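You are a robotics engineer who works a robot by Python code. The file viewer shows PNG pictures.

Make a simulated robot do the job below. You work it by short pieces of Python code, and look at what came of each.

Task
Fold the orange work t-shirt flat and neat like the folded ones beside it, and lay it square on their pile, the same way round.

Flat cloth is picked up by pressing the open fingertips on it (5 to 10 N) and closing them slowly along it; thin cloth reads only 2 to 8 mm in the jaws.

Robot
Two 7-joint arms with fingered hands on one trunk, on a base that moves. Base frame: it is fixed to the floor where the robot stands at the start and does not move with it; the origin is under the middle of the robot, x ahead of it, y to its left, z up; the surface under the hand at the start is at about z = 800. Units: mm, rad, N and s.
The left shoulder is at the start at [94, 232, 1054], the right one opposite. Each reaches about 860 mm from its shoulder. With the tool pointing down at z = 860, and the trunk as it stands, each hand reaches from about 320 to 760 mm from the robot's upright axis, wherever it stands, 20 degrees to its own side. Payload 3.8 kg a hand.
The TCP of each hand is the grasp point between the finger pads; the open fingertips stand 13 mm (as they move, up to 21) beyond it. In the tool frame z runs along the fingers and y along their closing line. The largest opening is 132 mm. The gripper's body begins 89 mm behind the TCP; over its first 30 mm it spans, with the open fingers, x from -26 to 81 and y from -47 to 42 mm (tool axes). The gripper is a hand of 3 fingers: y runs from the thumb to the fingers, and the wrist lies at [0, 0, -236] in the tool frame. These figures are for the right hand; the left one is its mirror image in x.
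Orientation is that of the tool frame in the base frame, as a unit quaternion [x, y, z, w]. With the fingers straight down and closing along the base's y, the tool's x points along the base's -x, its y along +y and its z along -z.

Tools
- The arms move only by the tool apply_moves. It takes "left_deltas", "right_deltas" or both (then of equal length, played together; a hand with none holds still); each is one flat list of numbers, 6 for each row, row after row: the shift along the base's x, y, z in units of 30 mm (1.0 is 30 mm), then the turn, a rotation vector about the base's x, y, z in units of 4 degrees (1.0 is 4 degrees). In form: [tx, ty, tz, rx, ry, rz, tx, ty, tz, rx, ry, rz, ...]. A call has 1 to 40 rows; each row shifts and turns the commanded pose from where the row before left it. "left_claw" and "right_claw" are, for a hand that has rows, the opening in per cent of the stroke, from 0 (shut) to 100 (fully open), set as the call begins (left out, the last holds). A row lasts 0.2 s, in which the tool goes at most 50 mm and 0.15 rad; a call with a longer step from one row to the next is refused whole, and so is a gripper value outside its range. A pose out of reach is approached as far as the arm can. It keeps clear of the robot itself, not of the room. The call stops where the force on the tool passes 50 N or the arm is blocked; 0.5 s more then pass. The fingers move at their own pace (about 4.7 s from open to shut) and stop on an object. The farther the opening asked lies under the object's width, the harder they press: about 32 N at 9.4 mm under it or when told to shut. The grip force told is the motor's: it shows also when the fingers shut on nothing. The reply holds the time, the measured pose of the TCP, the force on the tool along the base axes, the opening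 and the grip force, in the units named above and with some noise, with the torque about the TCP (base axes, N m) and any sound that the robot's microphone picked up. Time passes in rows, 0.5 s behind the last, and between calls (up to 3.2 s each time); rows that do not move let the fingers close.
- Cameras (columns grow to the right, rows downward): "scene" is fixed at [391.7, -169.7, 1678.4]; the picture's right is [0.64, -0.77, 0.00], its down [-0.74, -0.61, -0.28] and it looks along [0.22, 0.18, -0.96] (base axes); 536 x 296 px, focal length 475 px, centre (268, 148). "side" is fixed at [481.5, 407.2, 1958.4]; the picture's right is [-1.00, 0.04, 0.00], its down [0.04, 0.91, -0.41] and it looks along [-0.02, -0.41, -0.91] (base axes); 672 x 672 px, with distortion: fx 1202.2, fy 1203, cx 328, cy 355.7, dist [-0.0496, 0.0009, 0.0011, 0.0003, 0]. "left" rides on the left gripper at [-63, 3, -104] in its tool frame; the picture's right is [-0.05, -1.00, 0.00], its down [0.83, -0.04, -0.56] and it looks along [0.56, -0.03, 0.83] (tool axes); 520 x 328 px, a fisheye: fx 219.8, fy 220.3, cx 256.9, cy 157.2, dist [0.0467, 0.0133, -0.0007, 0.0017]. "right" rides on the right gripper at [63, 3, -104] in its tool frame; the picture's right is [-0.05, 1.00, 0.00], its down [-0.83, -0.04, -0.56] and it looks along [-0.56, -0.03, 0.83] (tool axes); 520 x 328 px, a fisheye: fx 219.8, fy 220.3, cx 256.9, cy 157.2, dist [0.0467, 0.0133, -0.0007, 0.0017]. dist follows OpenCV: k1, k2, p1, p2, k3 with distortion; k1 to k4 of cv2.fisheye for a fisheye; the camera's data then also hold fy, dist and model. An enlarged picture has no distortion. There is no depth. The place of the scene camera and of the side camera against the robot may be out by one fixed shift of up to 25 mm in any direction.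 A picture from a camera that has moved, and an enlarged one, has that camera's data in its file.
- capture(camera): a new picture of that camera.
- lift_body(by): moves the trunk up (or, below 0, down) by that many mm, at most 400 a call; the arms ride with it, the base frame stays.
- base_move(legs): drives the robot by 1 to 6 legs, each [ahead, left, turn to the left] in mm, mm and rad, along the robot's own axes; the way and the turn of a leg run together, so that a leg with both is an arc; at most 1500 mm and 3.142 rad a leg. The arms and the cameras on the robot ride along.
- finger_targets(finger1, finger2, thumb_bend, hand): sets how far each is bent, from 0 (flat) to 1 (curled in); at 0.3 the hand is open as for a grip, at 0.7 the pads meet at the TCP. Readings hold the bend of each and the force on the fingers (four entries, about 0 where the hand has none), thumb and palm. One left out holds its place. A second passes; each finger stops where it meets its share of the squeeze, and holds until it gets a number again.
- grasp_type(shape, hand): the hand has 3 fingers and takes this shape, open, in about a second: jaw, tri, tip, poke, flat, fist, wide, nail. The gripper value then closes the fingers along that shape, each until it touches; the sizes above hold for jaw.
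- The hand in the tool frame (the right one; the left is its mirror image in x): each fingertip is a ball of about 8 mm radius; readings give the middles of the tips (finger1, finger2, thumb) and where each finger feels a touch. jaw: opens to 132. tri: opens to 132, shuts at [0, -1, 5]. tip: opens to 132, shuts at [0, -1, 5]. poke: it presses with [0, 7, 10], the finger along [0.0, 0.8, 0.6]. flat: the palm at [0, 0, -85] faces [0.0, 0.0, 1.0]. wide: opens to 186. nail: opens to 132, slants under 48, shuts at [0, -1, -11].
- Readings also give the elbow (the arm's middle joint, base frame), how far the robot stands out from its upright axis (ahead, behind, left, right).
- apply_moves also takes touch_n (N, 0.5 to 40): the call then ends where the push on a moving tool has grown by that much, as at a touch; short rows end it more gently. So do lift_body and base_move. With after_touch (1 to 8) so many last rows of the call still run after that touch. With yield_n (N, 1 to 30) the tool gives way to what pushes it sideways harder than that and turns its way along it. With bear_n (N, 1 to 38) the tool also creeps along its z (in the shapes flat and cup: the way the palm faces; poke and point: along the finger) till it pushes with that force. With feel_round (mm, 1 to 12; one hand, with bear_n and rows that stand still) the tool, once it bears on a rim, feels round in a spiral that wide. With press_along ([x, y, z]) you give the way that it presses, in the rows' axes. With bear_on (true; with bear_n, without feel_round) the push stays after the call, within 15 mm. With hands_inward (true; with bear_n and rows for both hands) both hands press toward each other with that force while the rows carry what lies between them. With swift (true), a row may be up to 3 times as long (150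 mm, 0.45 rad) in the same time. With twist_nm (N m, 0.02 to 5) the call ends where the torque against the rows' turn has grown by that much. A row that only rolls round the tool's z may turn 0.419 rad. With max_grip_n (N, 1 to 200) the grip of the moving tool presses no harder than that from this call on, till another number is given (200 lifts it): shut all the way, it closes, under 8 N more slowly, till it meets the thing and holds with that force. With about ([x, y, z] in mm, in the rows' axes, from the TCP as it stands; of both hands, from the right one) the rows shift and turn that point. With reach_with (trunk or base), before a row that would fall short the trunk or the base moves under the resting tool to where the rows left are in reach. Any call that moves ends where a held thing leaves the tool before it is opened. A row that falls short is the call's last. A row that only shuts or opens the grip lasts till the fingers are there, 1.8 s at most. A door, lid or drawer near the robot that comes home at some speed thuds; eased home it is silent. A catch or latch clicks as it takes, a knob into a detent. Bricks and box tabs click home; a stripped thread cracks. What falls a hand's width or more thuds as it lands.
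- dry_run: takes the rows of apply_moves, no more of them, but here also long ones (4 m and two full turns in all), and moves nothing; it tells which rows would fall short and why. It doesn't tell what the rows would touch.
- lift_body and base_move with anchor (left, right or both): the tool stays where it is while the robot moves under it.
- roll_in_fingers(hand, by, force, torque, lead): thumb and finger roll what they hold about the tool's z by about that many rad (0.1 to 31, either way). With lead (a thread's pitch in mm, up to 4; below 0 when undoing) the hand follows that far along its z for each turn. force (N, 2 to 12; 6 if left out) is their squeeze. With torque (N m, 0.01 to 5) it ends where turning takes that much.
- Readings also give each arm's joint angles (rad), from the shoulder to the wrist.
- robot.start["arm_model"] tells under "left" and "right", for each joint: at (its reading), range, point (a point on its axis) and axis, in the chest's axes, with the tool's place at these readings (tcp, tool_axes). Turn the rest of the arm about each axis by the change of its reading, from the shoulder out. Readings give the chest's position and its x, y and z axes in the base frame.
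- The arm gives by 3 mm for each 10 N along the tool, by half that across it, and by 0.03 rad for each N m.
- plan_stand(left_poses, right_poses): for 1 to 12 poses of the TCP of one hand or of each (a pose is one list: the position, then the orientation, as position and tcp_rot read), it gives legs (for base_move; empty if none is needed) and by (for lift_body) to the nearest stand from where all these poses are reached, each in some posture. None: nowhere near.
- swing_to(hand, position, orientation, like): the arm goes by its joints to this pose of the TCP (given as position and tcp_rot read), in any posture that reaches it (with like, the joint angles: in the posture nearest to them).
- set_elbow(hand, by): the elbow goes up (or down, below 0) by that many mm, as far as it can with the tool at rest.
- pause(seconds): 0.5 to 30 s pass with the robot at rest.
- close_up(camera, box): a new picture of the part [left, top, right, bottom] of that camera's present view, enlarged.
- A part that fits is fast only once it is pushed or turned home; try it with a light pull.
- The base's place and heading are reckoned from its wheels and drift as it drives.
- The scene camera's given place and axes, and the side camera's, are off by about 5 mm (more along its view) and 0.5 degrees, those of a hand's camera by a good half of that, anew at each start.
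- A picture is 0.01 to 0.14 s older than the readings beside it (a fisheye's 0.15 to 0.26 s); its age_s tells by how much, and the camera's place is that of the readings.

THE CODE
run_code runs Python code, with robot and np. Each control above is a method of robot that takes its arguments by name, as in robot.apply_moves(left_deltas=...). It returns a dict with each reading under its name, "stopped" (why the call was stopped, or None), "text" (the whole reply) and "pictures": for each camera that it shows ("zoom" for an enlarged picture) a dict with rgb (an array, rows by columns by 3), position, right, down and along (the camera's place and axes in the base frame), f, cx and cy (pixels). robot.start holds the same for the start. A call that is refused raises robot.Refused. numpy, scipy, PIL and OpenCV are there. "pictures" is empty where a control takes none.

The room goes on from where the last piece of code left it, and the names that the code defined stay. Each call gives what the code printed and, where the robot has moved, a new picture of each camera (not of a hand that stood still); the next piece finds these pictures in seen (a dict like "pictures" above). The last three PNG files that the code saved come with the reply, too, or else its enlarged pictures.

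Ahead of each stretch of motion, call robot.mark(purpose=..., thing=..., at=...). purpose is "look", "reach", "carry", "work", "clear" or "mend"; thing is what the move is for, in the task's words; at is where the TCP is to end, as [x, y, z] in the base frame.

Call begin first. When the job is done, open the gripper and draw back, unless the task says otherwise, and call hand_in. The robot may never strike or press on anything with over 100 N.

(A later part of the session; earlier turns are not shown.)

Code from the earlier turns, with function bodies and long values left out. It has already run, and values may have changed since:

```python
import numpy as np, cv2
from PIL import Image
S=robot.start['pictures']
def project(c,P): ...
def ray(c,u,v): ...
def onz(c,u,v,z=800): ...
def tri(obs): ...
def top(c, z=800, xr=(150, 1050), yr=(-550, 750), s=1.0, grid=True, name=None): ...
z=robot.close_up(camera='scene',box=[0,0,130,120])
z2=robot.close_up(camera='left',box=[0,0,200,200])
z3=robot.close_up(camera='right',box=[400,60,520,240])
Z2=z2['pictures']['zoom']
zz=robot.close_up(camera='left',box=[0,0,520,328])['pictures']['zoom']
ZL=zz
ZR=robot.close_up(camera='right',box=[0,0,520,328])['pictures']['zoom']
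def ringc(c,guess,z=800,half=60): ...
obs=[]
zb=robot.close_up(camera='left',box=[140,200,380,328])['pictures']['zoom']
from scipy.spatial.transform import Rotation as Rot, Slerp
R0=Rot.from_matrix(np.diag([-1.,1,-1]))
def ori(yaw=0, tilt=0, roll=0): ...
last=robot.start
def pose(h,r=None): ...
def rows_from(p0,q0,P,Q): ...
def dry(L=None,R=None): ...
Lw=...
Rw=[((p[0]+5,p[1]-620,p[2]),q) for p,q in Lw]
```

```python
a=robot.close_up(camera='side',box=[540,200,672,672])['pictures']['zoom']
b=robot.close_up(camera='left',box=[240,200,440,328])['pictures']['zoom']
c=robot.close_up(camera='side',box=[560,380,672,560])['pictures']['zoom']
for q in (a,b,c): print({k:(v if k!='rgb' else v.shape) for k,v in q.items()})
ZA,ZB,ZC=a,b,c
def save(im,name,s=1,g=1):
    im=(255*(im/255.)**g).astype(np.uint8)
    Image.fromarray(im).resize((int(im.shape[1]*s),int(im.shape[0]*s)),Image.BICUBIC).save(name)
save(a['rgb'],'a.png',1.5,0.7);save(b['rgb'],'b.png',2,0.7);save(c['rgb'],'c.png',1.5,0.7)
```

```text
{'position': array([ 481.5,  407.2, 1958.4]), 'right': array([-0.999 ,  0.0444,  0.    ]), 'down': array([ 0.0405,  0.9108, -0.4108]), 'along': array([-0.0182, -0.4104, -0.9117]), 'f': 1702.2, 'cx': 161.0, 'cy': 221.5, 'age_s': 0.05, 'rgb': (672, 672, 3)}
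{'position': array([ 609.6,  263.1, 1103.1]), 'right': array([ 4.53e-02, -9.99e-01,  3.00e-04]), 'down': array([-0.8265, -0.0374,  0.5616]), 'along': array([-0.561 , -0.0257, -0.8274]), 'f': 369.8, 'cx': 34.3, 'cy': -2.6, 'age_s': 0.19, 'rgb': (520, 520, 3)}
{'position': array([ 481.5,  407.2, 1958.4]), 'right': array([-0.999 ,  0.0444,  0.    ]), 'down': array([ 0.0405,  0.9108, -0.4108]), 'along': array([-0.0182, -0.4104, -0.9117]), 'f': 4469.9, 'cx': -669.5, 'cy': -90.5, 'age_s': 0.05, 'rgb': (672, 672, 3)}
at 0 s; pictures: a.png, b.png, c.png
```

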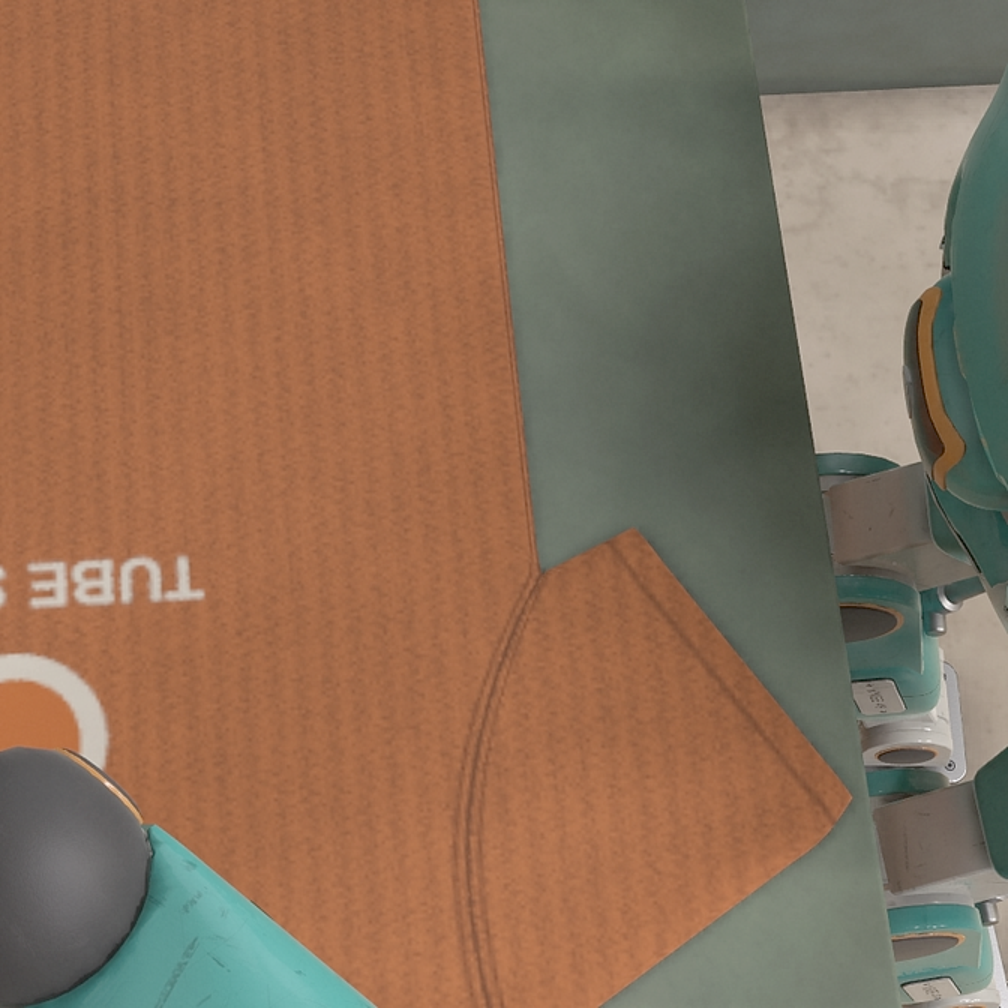

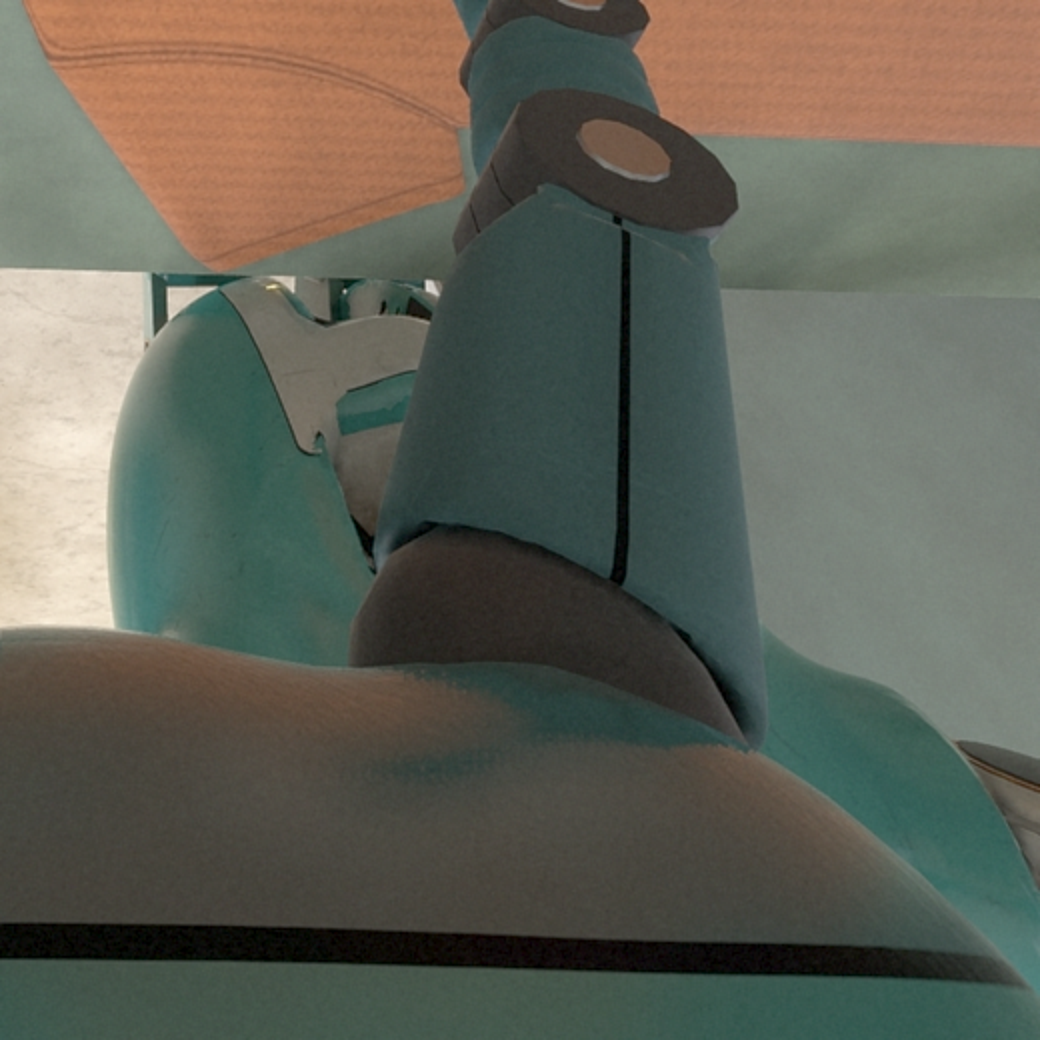

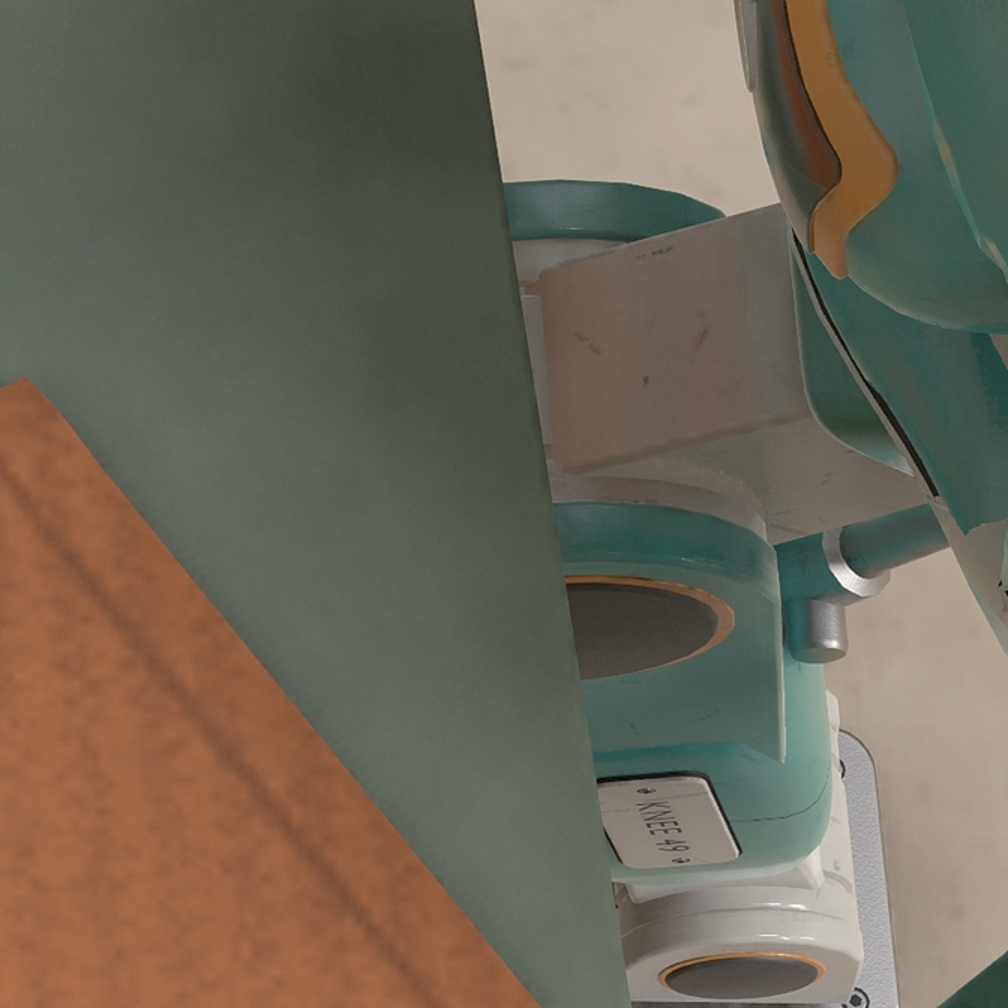

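```python
def sh(W,b): return [((p[0]-b[0],p[1]-b[1],p[2]),q) for p,q in W]
Lw=[((716,263,880),ori(90)),((716,263,820),ori(90)),((725,275,950),ori(90,15)),((750,295,1150),ori(90,45)),((785,310,1350),ori(90,75)),((660,310,1210),ori(90,60)),((550,310,1090),ori(90,50))]
Rw=[((p[0]+5,p[1]-620,p[2]),q) for p,q in Lw]
print(dry(sh(Lw,(27,0)),sh(Rw,(27,0))))
for y in (310,200):
  for tl in (0,20,35):
    res=[]
    for x in (260,290,320,350,380,410,440):
        t=dry([((520,y,1000),ori(90,tl)),((x+60,y,900),ori(90,tl)),((x,y,820),ori(90,tl))])
        res.append((x,'ok' if t.startswith('every') else t.split('(')[1][:45]))
    print(y,tl,res)
```

```text
every row is in reach
left fingertips at the last pose, as now bent (base frame): [[479.0, 322.0, 1030.0], [479.0, 298.0, 1030.0], [574.0, 310.0, 1145.0]]
right fingertips at the last pose, as now bent (base frame): [[484.0, -322.0, 1030.0], [484.0, -298.0, 1030.0], [579.0, -310.0, 1145.0]]
310 0 [(260, 'row 3: joint 2, 4 at its end '), (290, 'row 3: joint 1, 4 at its end '), (320, 'ok'), (350, 'ok'), (380, 'ok'), (410, 'ok'), (440, 'ok')]
310 20 [(260, 'row 2: joint 2, 4 at its end '), (290, 'row 2: joint 4 at its end '), (320, 'row 3: joint 2, 4 at its end '), (350, 'row 3: joint 2, 4 at its end '), (380, 'row 3: joint 1, 4 at its end '), (410, 'ok'), (440, 'ok')]
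310 35 [(260, 'row 2: joint 4 at its end '), (290, 'row 2: joint 4 at its end '), (320, 'row 2: joint 2, 4 at its end '), (350, 'row 2: joint 2, 4 at its end '), (380, 'row 2: joint 4 at its end '), (410, 'row 3: joint 2, 4 at its end '), (440, 'ok')]
200 0 [(260, 'row 2: joint 4 at its end '), (290, 'row 3: joint 1, 4 at its end '), (320, 'row 3: joint 1, 4 at its end '), (350, 'ok'), (380, 'ok'), (410, 'ok'), (440, 'ok')]
200 20 [(260, 'row 2: joint 4 at its end '), (290, 'row 2: joint 4 at its end '), (320, 'row 2: joint 4 at its end '), (350, 'row 3: joint 1, 4 at its end '), (380, 'row 3: joint 1, 4 at its end '), (410, 'row 3: joint 4 at its end '), (440, 'ok')]
200 35 [(260, 'row 2: joint 1, 4 at its end '), (290, 'row 2: joint 4 at its end '), (320, 'row 2: joint 4 at its end '), (350, 'row 2: joint 4 at its end '), (380, 'row 2: joint 4 at its end '), (410, 'row 3: joint 4, 6 at its end '), (440, 'row 3: joint 4 at its end ')]
at 0 s; pictures: scene, side
```

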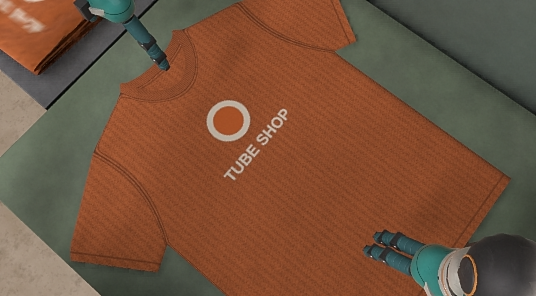

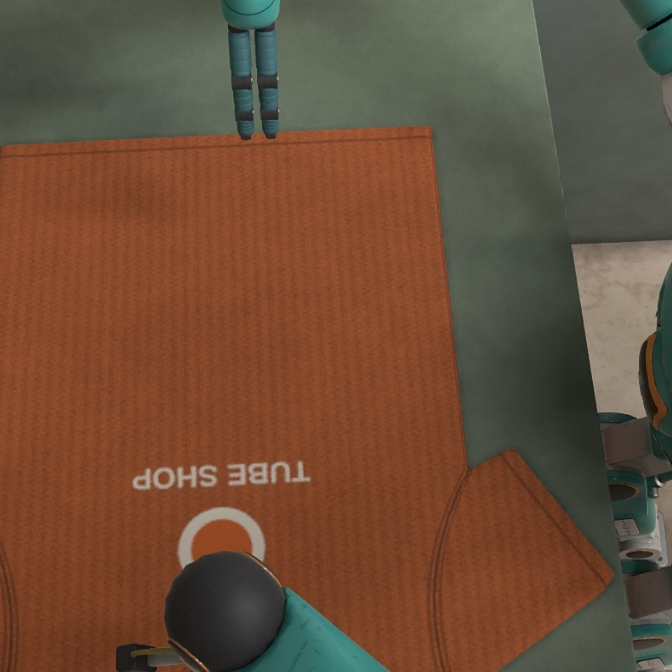

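```python
from scipy.interpolate import PchipInterpolator
def show(r,hands=('left','right')):
    print('t',r['clock'],'stopped',r['stopped'],'base',r['robot x, y, heading'])
    for h in hands:
        q=Rot.from_quat(r[h+'_tcp_rot'])
        print(h,r[h+'_position'],'z',q.apply([0,0,1]).round(2),'y',q.apply([0,1,0]).round(2),'F',r[h+'_force'],'gap',r[h+'_finger_gap'],'grip',r[h+'_finger_force'],'ff',r[h+'_finger forces'],'elbow',r[h+'_elbow'])
def plan(L=None,R=None,step=35,rstep=0.12,n=None,ease=0.25):
    Ws={h:[pose(h)]+[(np.array(p,float),q) for p,q in W] for h,W in (('left',L),('right',R)) if W}
    m=len(next(iter(Ws.values())))
    seg=np.zeros(m-1)
    for W in Ws.values():
        for i in range(m-1):
            seg[i]=max(seg[i],np.linalg.norm(W[i+1][0]-W[i][0])/step,(W[i+1][1]*W[i][1].inv()).magnitude()/rstep,1e-3)
    T=np.r_[0,np.cumsum(seg)]
    N=n or max(2,int(np.ceil(T[-1]/(1-ease*0.7))))
    while True:
        u=(np.arange(N)+0.5)/N; v=np.minimum(1,0.3+0.7*np.minimum(u,1-u)/max(ease,1e-6)); s=np.minimum(np.cumsum(v)/v.sum()*T[-1],T[-1])
        kw={}; ok=True
        for h,W in Ws.items():
            P=PchipInterpolator(T,np.array([w[0] for w in W]))(s); Q=Slerp(T,Rot.concatenate([w[1] for w in W]))(s)
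            d=rows_from(W[0][0],W[0][1],P,[Q[i] for i in range(N)]); a=np.array(d).reshape(-1,6)
            if np.linalg.norm(a[:,:3],axis=1).max()*30>49 or np.radians(np.linalg.norm(a[:,3:],axis=1).max()*4)>0.147: ok=False
            kw[h+'_deltas']=d
        if ok: return kw
        N+=1
def go(L=None,R=None,step=35,rstep=0.12,n=None,ease=0.25,check=True,**extra):
    global last
    kw=plan(L,R,step,rstep,n,ease)
    if check:
        t=robot.dry_run(**kw)['text']
        if not t.startswith('every'): print('NOT MOVED:',t); raise RuntimeError('out of reach')
    last=robot.apply_moves(**kw,**extra); show(last); return last
def base(legs,**kw):
    global last
    last=robot.base_move(legs=legs,**kw); show(last); return last
robot.mark(purpose='reach',thing='orange t-shirt: far fold line at shoulder and hem',at=[716,263,822])
base([[27,0,0]])
go(L=[((716,263,885),ori(90))],R=[((722,-358,885),ori(90))],left_claw=38,right_claw=38)
print(last['text'])
```

```text
t 1.2 stopped None base [27.3, -1.9, 0.001]
left [574.1, 260.7, 997.9] z [-0.01 -0.   -1.  ] y [ 0.01  1.   -0.  ] F [0.4, 0.2, 0.0] gap 131.8 grip 0.1 ff [0.1, 0.0, 0.0, 0.0, 0.0, 0.0] elbow [338.0, 436.1, 1183.1]
right [555.6, -300.3, 1034.5] z [ 0.    0.01 -1.  ] y [-0.    1.    0.01] F [0.5, 0.1, -0.1] gap 131.8 grip 0.0 ff [0.0, 0.1, 0.1, 0.1, 0.1, 0.0] elbow [302.9, -451.0, 1208.0]
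t 4.7 stopped None base [27.4, -1.9, 0.001]
left [714.8, 263.1, 885.2] z [ 0. -0. -1.] y [-1.  0. -0.] F [0.0, 0.0, 0.0] gap 49.9 grip 0.0 ff [0.0, 0.0, 0.0, 0.0, 0.1, 0.0] elbow [423.1, 332.1, 1121.1]
right [721.5, -357.9, 885.4] z [-0.  0. -1.] y [-1.  0.  0.] F [0.1, 0.0, 0.1] gap 49.6 grip 0.1 ff [0.0, 0.0, 0.1, 0.0, 0.1, 0.0] elbow [425.0, -337.0, 1099.0]
clock: 4.7
left_position: [714.8, 263.1, 885.2]
left_tcp_rot: [-0.706, 0.708, -0.002, 0.0]
left_force: [0.0, 0.0, 0.0]
left_torque: [-0.01, 0.0, 0.0]
left_finger_gap: 49.9
left_finger_force: 0.0
left_shape: jaw
left_bend: [0.55, 0.55, 0.55]
left_finger forces: [0.0, 0.0, 0.0, 0.0, 0.1, 0.0]
left_fingertips: [[-12.2, 32.3, 4.6], [11.8, 33.2, 5.3], [0.0, -34.1, 4.4]]
left_joint angles: [2.241, 0.897, -1.745, 0.775, -1.166, 1.531, 0.318]
left_elbow: [423.1, 332.1, 1121.1]
right_position: [721.5, -357.9, 885.4]
right_tcp_rot: [-0.706, 0.708, 0.002, -0.001]
right_force: [0.1, 0.0, 0.1]
right_torque: [0.0, 0.01, -0.01]
right_finger_gap: 49.6
right_finger_force: 0.1
right_shape: jaw
right_bend: [0.55, 0.55, 0.55]
right_finger forces: [0.0, 0.0, 0.1, 0.0, 0.1, 0.0]
right_fingertips: [[12.1, 32.9, 5.4], [-12.3, 32.4, 5.1], [0.3, -34.0, 3.5]]
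right_joint angles: [2.161, 0.894, -1.66, 0.463, -1.239, 1.618, 0.024]
right_elbow: [425.0, -337.0, 1099.0]
left joints allow a turn about the tool's z of: [3.316, -2.793]
right joints allow a turn about the tool's z of: [2.967, -2.967]
trunk travel left (down, up): [-341.0, 141.0]
robot x, y, heading: [27.4, -1.9, 0.001]
stands out: [760.0, 280.0, 400.0, 450.0]
chest position: [75.6, 0.1, 1040.3]
chest axes: [[0.8678, -0.0014, -0.4969], [0.0016, 1.0, -0.0001], [0.4969, -0.0007, 0.8678]]
at 5 s; pictures: scene, right, left, side
```

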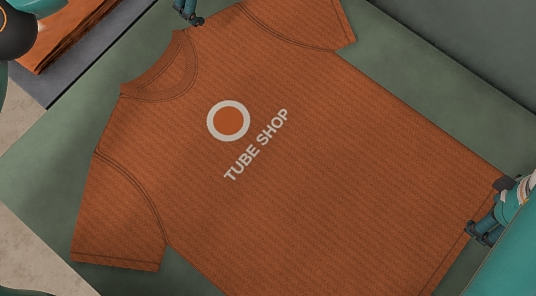

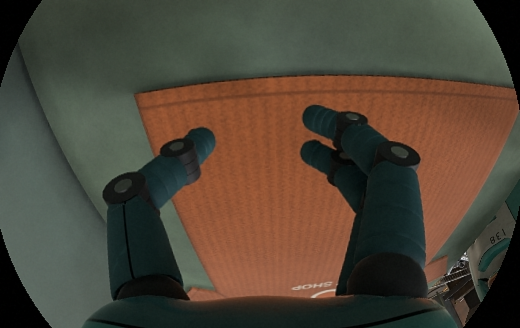

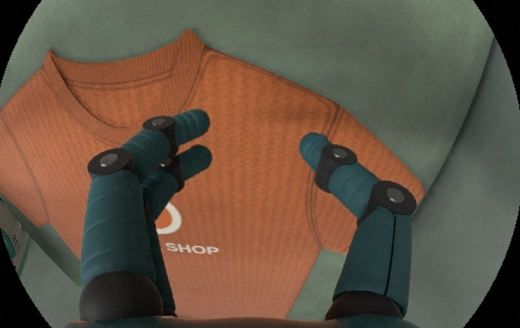

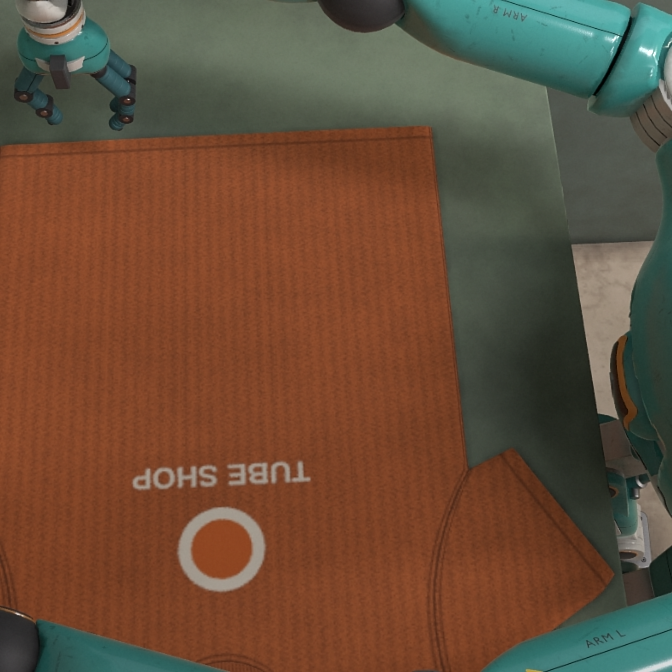

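```python
def mark_pts(im,pts,xr,yr,s,col=(0,255,255)):
    for p in pts: cv2.circle(im,(int(round((yr[1]-p[1])*s)),int(round((xr[1]-p[0])*s))),int(8*s),col,1)
    return im
def tips(h,r=None):
    r=r or last; p,q=pose(h,r); return p+q.apply(np.array(r[h+'_fingertips']))
P1=dict(seen)
xr=(470,990);yr=(-20,380)
im=top(seen['left'],z=802,xr=xr,yr=yr,s=2); Image.fromarray(mark_pts(im,tips('left'),xr,yr,2)).save('a.png')
xr=(300,880);yr=(-450,-150)
im=top(seen['right'],z=802,xr=xr,yr=yr,s=2); Image.fromarray(mark_pts(im,tips('right'),xr,yr,2)).save('b.png')
top(seen['scene'],z=832,xr=(350,750),yr=(350,750),s=2,name='c.png')
```

```text
at 5 s; pictures: a.png, b.png, c.png
```

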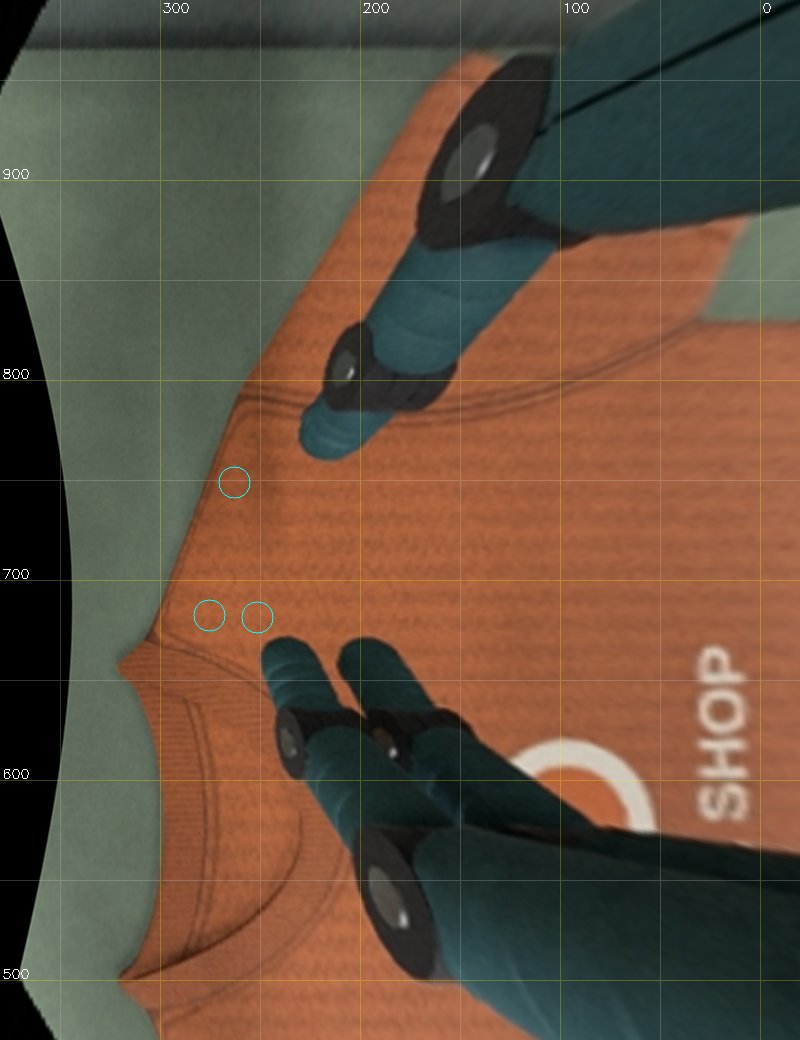

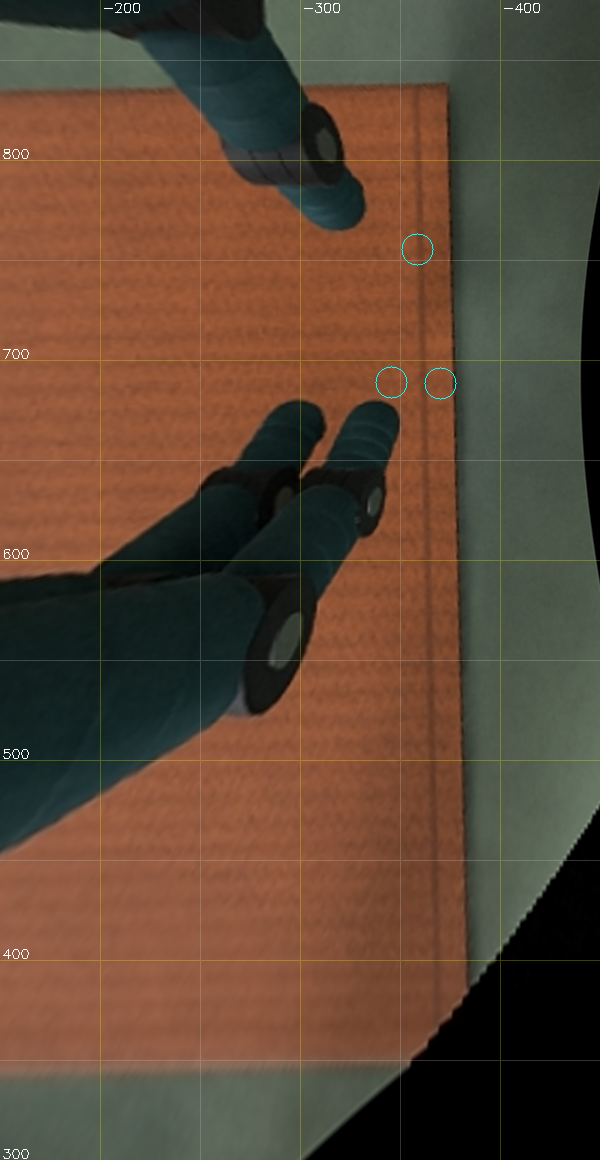

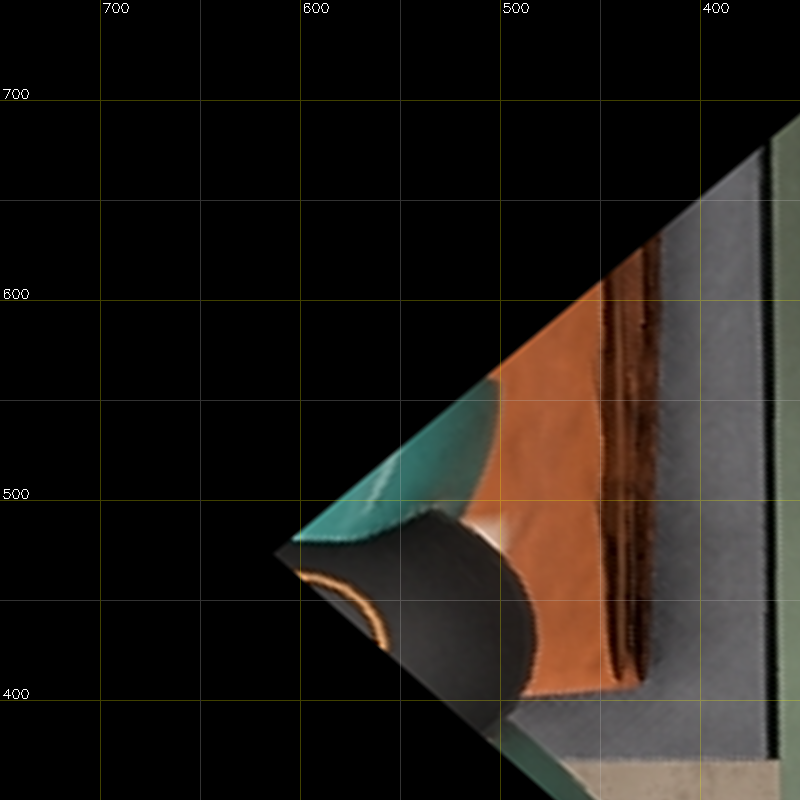

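```python
robot.mark(purpose='reach',thing='orange t-shirt: far fold line at shoulder and hem',at=[717,258,813])
go(L=[((717,258,823),ori(90))],R=[((725,-350,823),ori(90))],step=22)
def still(n,hands=('left','right'),**kw):
    global last
    last=robot.apply_moves(**{h+'_deltas':[0.]*(6*n) for h in hands},**kw); show(last,hands); return last
still(6,bear_n=7)
print(last['text'])
```

```text
t 6.0 stopped None base [27.4, -1.9, 0.001]
left [717.2, 258.5, 822.7] z [-0.  0. -1.] y [-1. -0.  0.] F [0.1, 0.2, -0.4] gap 49.9 grip 0.1 ff [0.1, 0.0, 0.1, 0.0, 0.1, 0.0] elbow [428.9, 329.8, 1090.0]
right [724.9, -350.1, 822.9] z [-0. -0. -1.] y [-1. -0.  0.] F [0.0, 0.1, 0.1] gap 49.6 grip 0.0 ff [0.1, 0.0, 0.0, 0.0, 0.1, 0.1] elbow [427.3, -341.9, 1070.2]
t 7.7 stopped None base [27.4, -1.9, 0.001]
left [716.1, 259.1, 814.5] z [-0.  0. -1.] y [-1.   -0.01  0.  ] F [0.9, 0.2, 6.7] gap 50.6 grip 0.1 ff [0.0, 0.1, 0.1, 0.0, 0.0, 0.0] elbow [430.1, 330.0, 1086.0]
right [724.6, -350.1, 818.2] z [ 0.  0. -1.] y [-1. -0.  0.] F [0.7, -0.8, 6.7] gap 49.9 grip 0.0 ff [0.1, 0.0, 0.0, 0.0, 0.0, 0.1] elbow [426.9, -342.1, 1067.0]
clock: 7.7
left_position: [716.1, 259.1, 814.5]
left_tcp_rot: [0.709, -0.705, -0.002, 0.001]
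left_force: [0.9, 0.2, 6.7]
left_mean force: [0.36, -0.05, 3.71]
left_torque: [0.03, 0.16, -0.01]
left_finger_gap: 50.6
left_finger_force: 0.1
left_shape: jaw
left_bend: [0.55, 0.56, 0.55]
left_finger forces: [0.0, 0.1, 0.1, 0.0, 0.0, 0.0]
left_fingertips: [[-11.8, 31.8, 4.9], [11.5, 31.9, 5.2], [0.0, -34.1, 4.4]]
left_joint angles: [2.129, 0.862, -1.745, 0.787, -1.187, 1.421, 0.342]
left_elbow: [430.1, 330.0, 1086.0]
right_position: [724.6, -350.1, 818.2]
right_tcp_rot: [0.708, -0.706, 0.0, 0.0]
right_force: [0.7, -0.8, 6.7]
right_mean force: [0.4, -0.47, 4.47]
right_torque: [0.0, 0.07, 0.01]
right_finger_gap: 49.9
right_finger_force: 0.0
right_shape: jaw
right_bend: [0.55, 0.55, 0.55]
right_finger forces: [0.1, 0.0, 0.0, 0.0, 0.0, 0.1]
right_fingertips: [[12.1, 32.9, 5.4], [-12.3, 32.4, 5.1], [0.3, -34.0, 3.5]]
right_joint angles: [2.053, 0.885, -1.646, 0.525, -1.241, 1.494, 0.065]
right_elbow: [426.9, -342.1, 1067.0]
left joints allow a turn about the tool's z of: [3.316, -2.793]
right joints allow a turn about the tool's z of: [2.967, -2.967]
trunk travel left (down, up): [-341.0, 141.0]
robot x, y, heading: [27.4, -1.9, 0.001]
stands out: [770.0, 280.0, 400.0, 440.0]
chest position: [74.5, -0.0, 1040.4]
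chest axes: [[0.8683, -0.0014, -0.496], [0.0016, 1.0, 0.0], [0.496, -0.0008, 0.8683]]
at 8 s; pictures: scene, right, left, side
```

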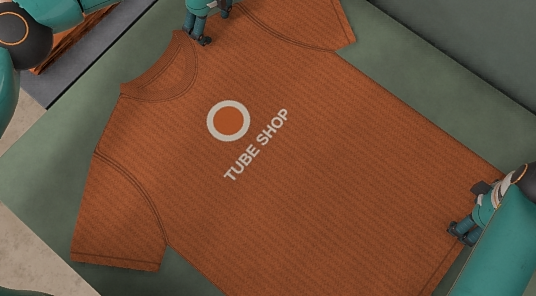

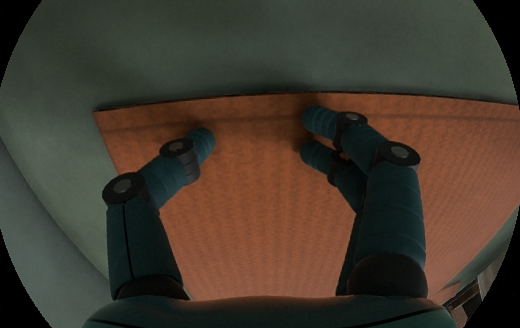

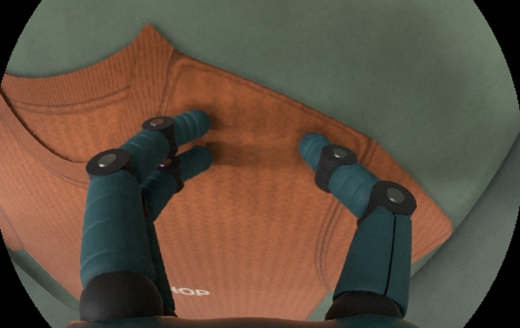

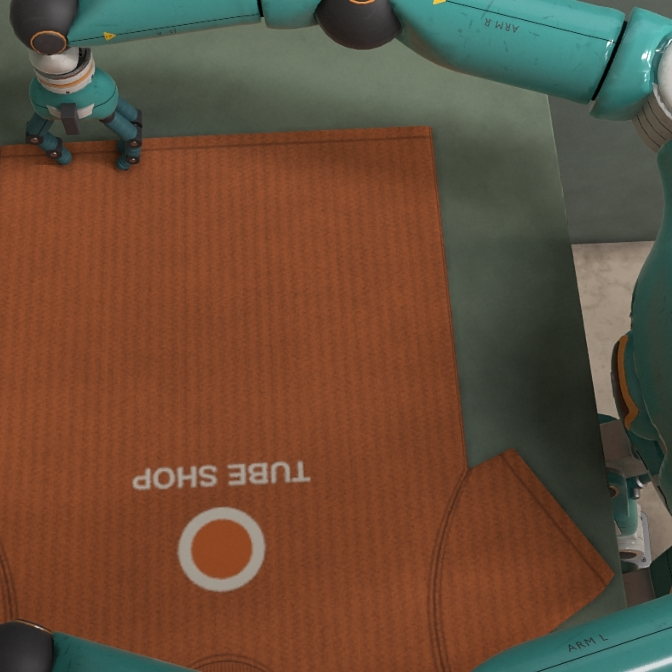

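```python
robot.mark(purpose='work',thing='orange t-shirt: pinch the fold line',at=[717,258,814])
last=robot.apply_moves(left_deltas=[0,0,0,0,0.15,0]+[0.]*66,right_deltas=[0,0,0,0,0.06,0]+[0.]*66,left_claw=0,right_claw=0,bear_n=7)
show(last); print(last['left_fingertips'],last['right_fingertips'],last['left_torque'],last['right_torque'])
a=robot.close_up(camera='left',box=[170,60,350,220]);b=robot.close_up(camera='right',box=[170,60,350,220]);c=robot.close_up(camera='side',box=[0,70,170,240])
```

```text
t 10.6 stopped None base [27.3, -1.9, 0.001]
left [715.6, 258.7, 815.5] z [-0.02  0.   -1.  ] y [-1.   -0.01  0.02] F [-1.4, -0.4, 7.5] gap 0.0 grip 27.5 ff [0.0, 0.0, 0.0, 0.1, 0.0, 0.0] elbow [430.8, 325.9, 1083.9]
right [724.2, -349.5, 819.1] z [ 0.  0. -1.] y [-1.   -0.01 -0.  ] F [-0.6, 0.6, 5.6] gap 0.0 grip 31.7 ff [0.0, 0.0, 0.0, 0.1, 0.0, 0.1] elbow [427.1, -343.0, 1067.9]
[[-12.0, 10.3, 6.0], [11.9, 9.2, 6.1], [0.2, -8.9, 4.8]] [[11.3, 8.8, 5.3], [-12.7, 6.0, 5.8], [0.0, -11.1, 4.1]] [-0.02, 0.04, -0.01] [0.05, 0.02, 0.03]
at 11 s; pictures: scene, right, left, side, 074_zoom.png, 075_zoom.png, 076_zoom.png
```

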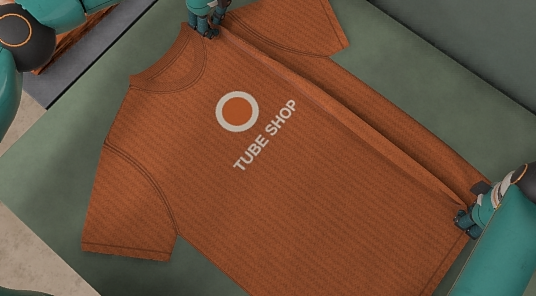

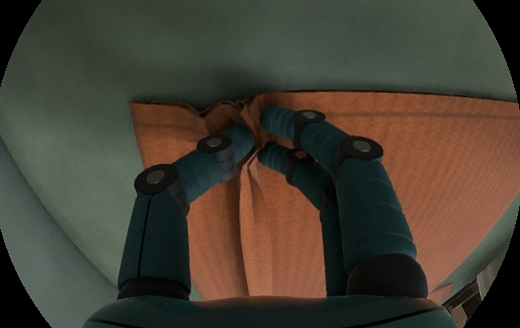

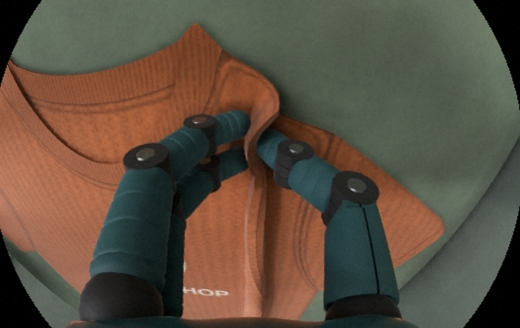

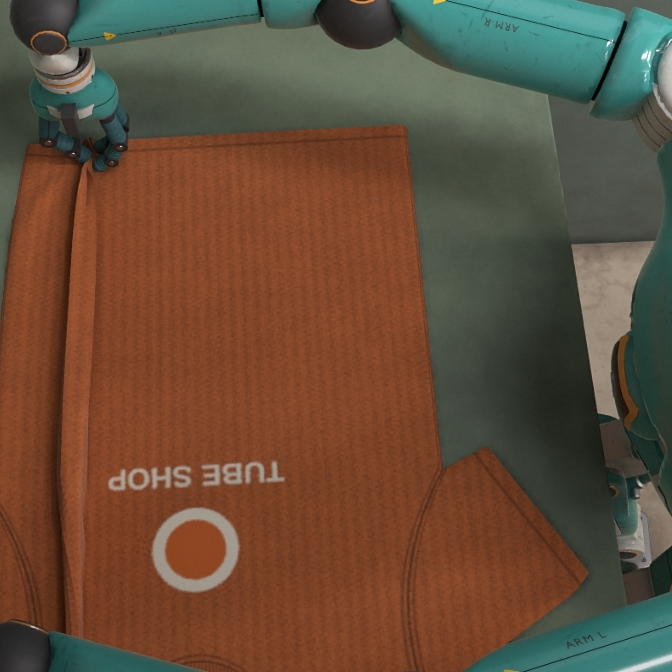

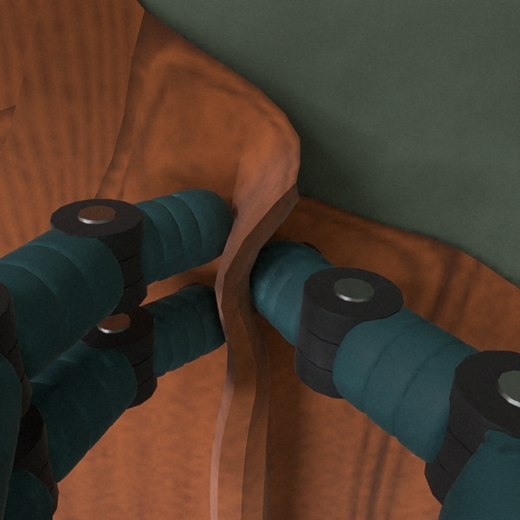

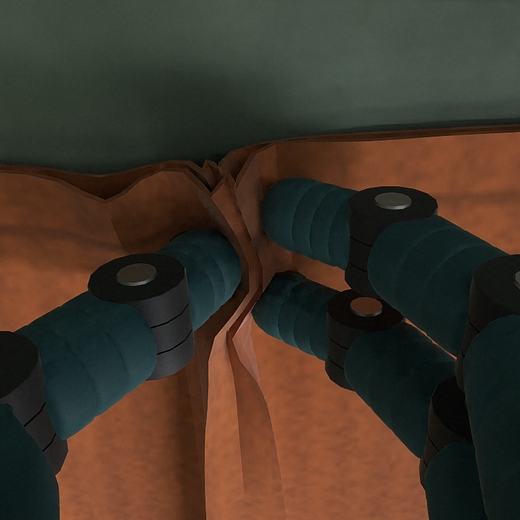

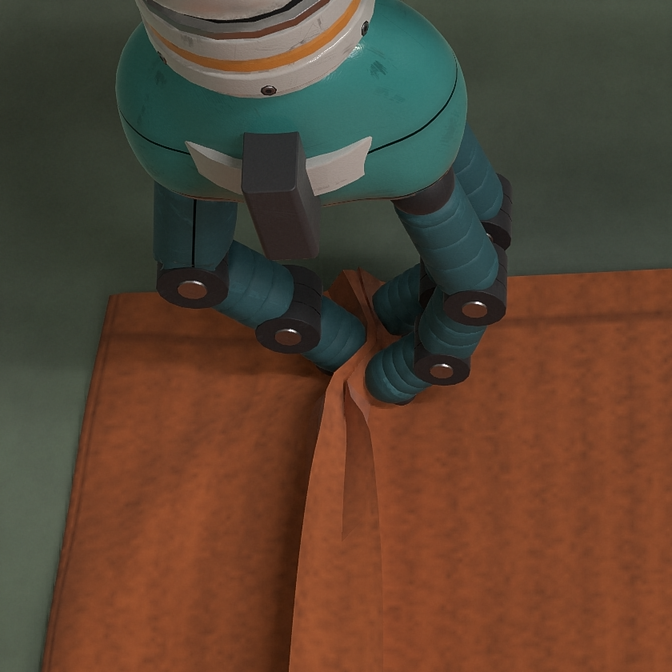

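```python
robot.mark(purpose='work',thing='orange t-shirt: lift by the fold line so the side falls behind',at=[730,275,1030])
go(L=[((716,260,860),ori(90,2)),((730,278,1030),ori(90,27))],R=[((722,-351,864),ori(90,2)),((730,-334,1034),ori(90,27))],step=25)
a=robot.close_up(camera='left',box=[100,20,420,320]);b=robot.close_up(camera='right',box=[100,20,420,320])
```

```text
t 13.5 stopped None base [27.4, -1.9, 0.001]
left [730.5, 277.1, 1025.8] z [ 0.45  0.   -0.89] y [-0.89  0.01 -0.45] F [-0.3, -0.9, -0.7] gap 0.3 grip 32.0 ff [0.1, 0.1, 0.0, 0.1, 0.0, 0.1] elbow [358.9, 406.0, 1189.0]
right [730.0, -334.6, 1029.6] z [ 0.45 -0.   -0.89] y [-0.89 -0.   -0.45] F [0.0, 1.3, -0.3] gap 0.3 grip 32.2 ff [0.1, 0.0, 0.0, 0.1, 0.1, 0.0] elbow [348.9, -430.1, 1170.1]
at 14 s; pictures: scene, right, left, side, 080_zoom.png, 081_zoom.png
```

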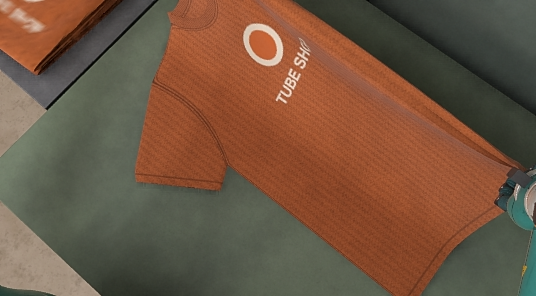

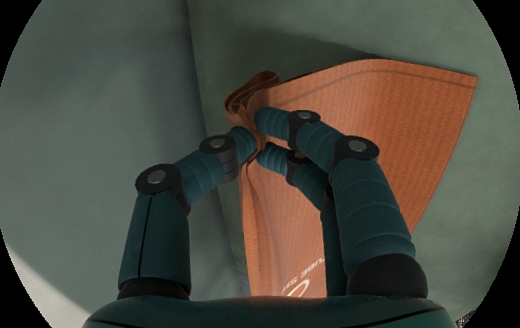

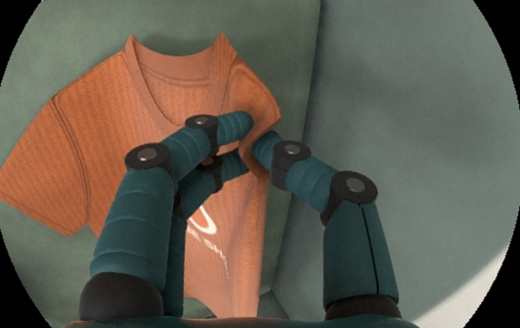

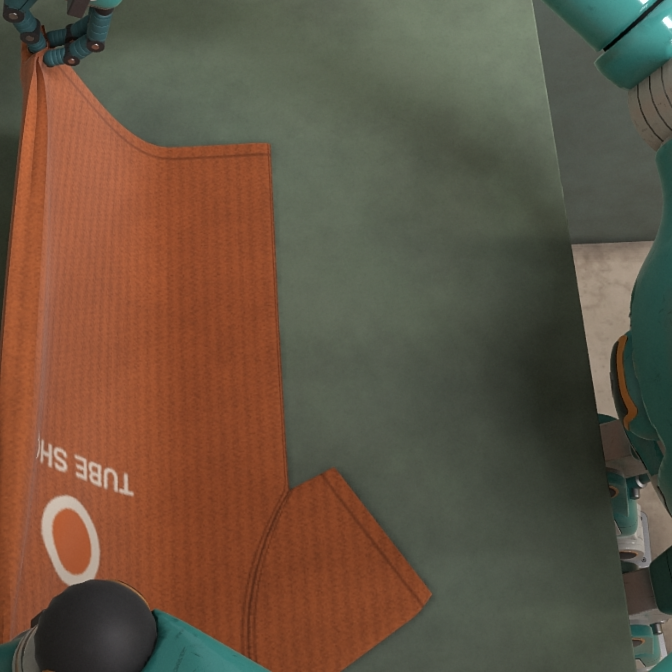

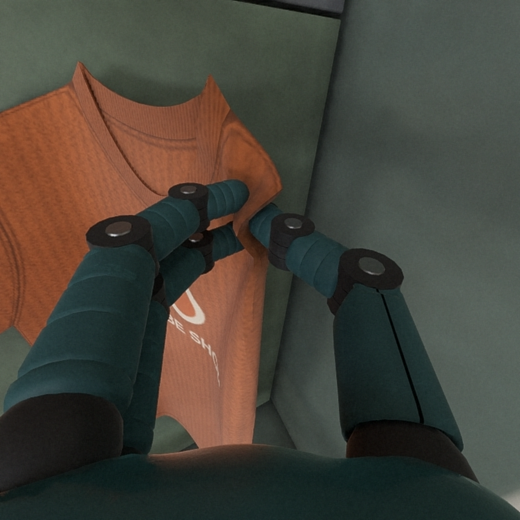

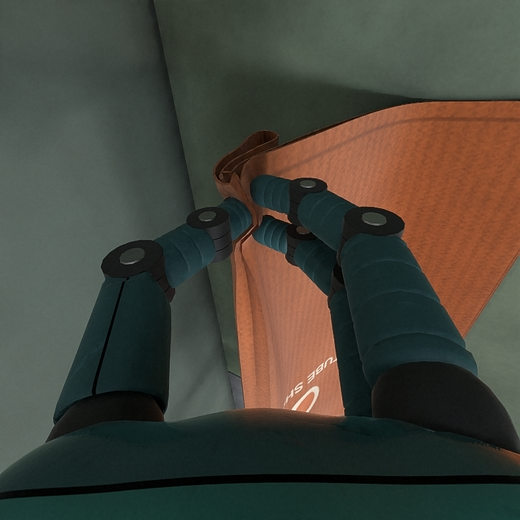

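```python
robot.mark(purpose='work',thing='orange t-shirt: lift clear to turn it face down',at=[785,305,1355])
go(L=[((752,293,1180),ori(90,48)),((785,304,1355),ori(90,72))],R=[((752,-320,1184),ori(90,48)),((785,-310,1359),ori(90,72))],step=26)
a=robot.close_up(camera='left',box=[0,0,520,328]);b=robot.close_up(camera='right',box=[0,0,520,328])
```

```text
t 17.4 stopped None base [27.4, -1.9, 0.001]
left [785.6, 304.2, 1354.6] z [ 0.95  0.   -0.3 ] y [-0.3  -0.   -0.95] F [-0.3, -0.7, -0.6] gap 0.3 grip 31.8 ff [0.0, 0.0, 0.0, 0.0, 0.0, 0.0] elbow [333.8, 382.0, 1248.1]
right [785.5, -309.7, 1358.4] z [ 0.95  0.   -0.31] y [-0.31  0.   -0.95] F [0.1, 1.9, -0.6] gap 0.3 grip 32.3 ff [0.1, 0.0, 0.1, 0.0, 0.0, 0.0] elbow [338.0, -379.0, 1244.9]
at 18 s; pictures: scene, right, left, side, 085_zoom.png, 086_zoom.png
```

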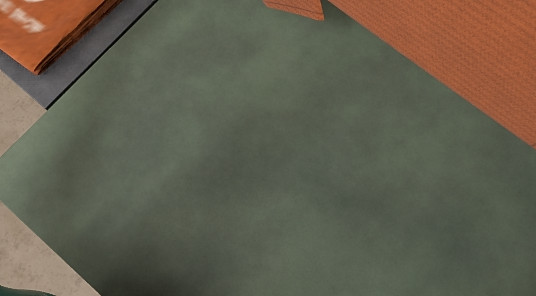

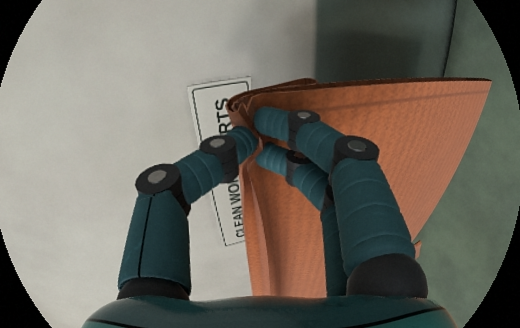

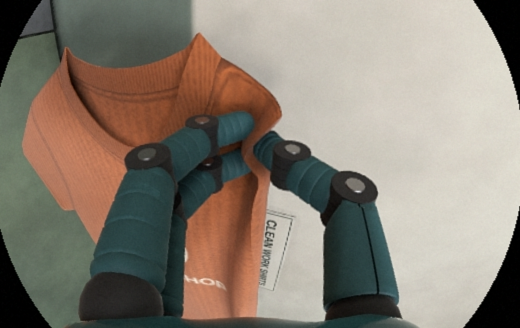

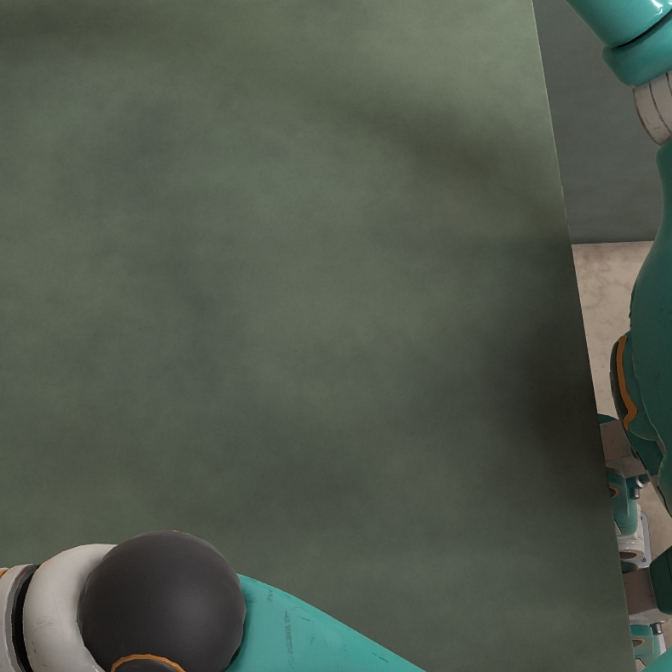

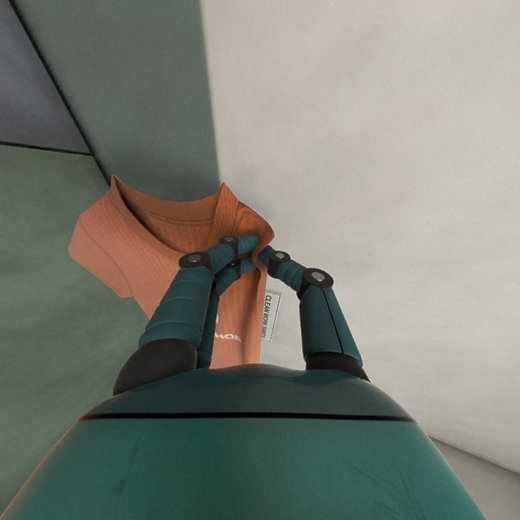

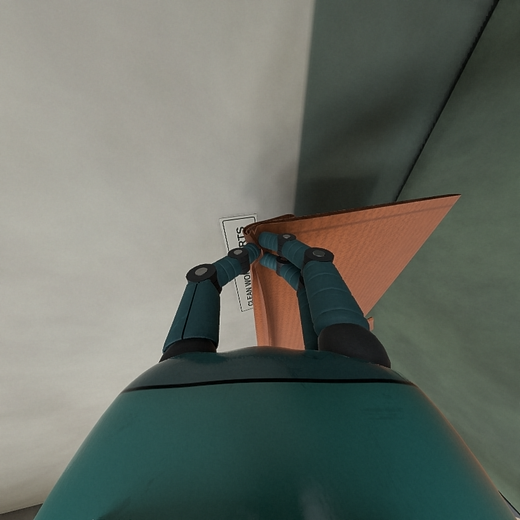

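```python
sc=robot.capture(camera='scene')['pictures']['scene']; lc=robot.capture(camera='left')['pictures']['left']
OFF=np.array([-2,13,0.])
def cs(c,off=OFF): d=dict(c); d['position']=np.array(c['position'])+off; return d
print(tri([(cs(sc),324,20),(lc,63,209)]))
print(tri([(cs(sc),265,5),(lc,24,145)]))
a=robot.close_up(camera='scene',box=[230,0,380,80]);b=robot.close_up(camera='left',box=[0,80,150,240])
```

```text
(array([793.8022531 ,  57.71030771, 939.83862436]), [np.float64(5.1), np.float64(5.1)])
(array([799.53776536, 192.45362252, 853.27006271]), [np.float64(0.6), np.float64(0.6)])
at 18 s; pictures: 090_zoom.png, 091_zoom.png
```

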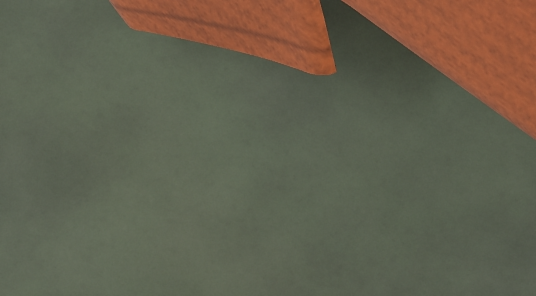

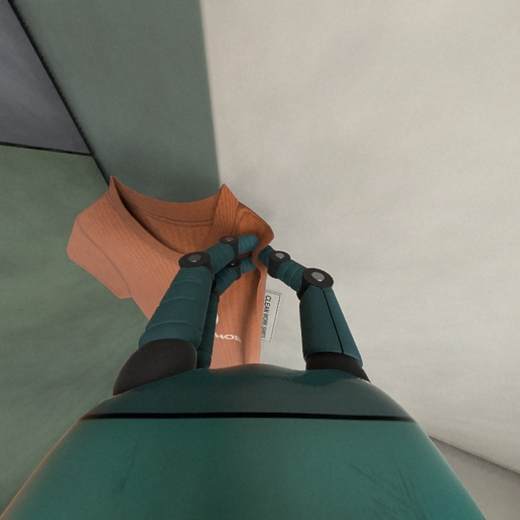

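```python
robot.mark(purpose='work',thing='orange t-shirt: lay it face down with the first side folded in',at=[262,304,825])
Lw=[((758,304,1305),ori(90,68)),((620,304,1175),ori(90,52)),((520,304,1075),ori(90,40))]
Rw=[((p[0],p[1]-614,p[2]+4),q) for p,q in Lw]
go(L=Lw,R=Rw,step=24)
```

```text
t 22.6 stopped None base [27.4, -1.9, 0.001]
left [520.1, 303.9, 1074.3] z [ 0.64 -0.   -0.76] y [-0.76 -0.   -0.64] F [-0.2, -0.5, -0.6] gap 0.3 grip 31.8 ff [0.1, 0.0, 0.0, 0.1, 0.1, 0.0] elbow [196.9, 529.9, 1157.0]
right [520.1, -310.9, 1079.1] z [ 0.65 -0.   -0.76] y [-0.76 -0.   -0.65] F [0.2, 1.5, -0.3] gap 0.3 grip 32.0 ff [0.0, 0.0, 0.0, 0.0, 0.0, 0.0] elbow [193.2, -531.0, 1155.9]
at 23 s; pictures: scene, right, left, side
```

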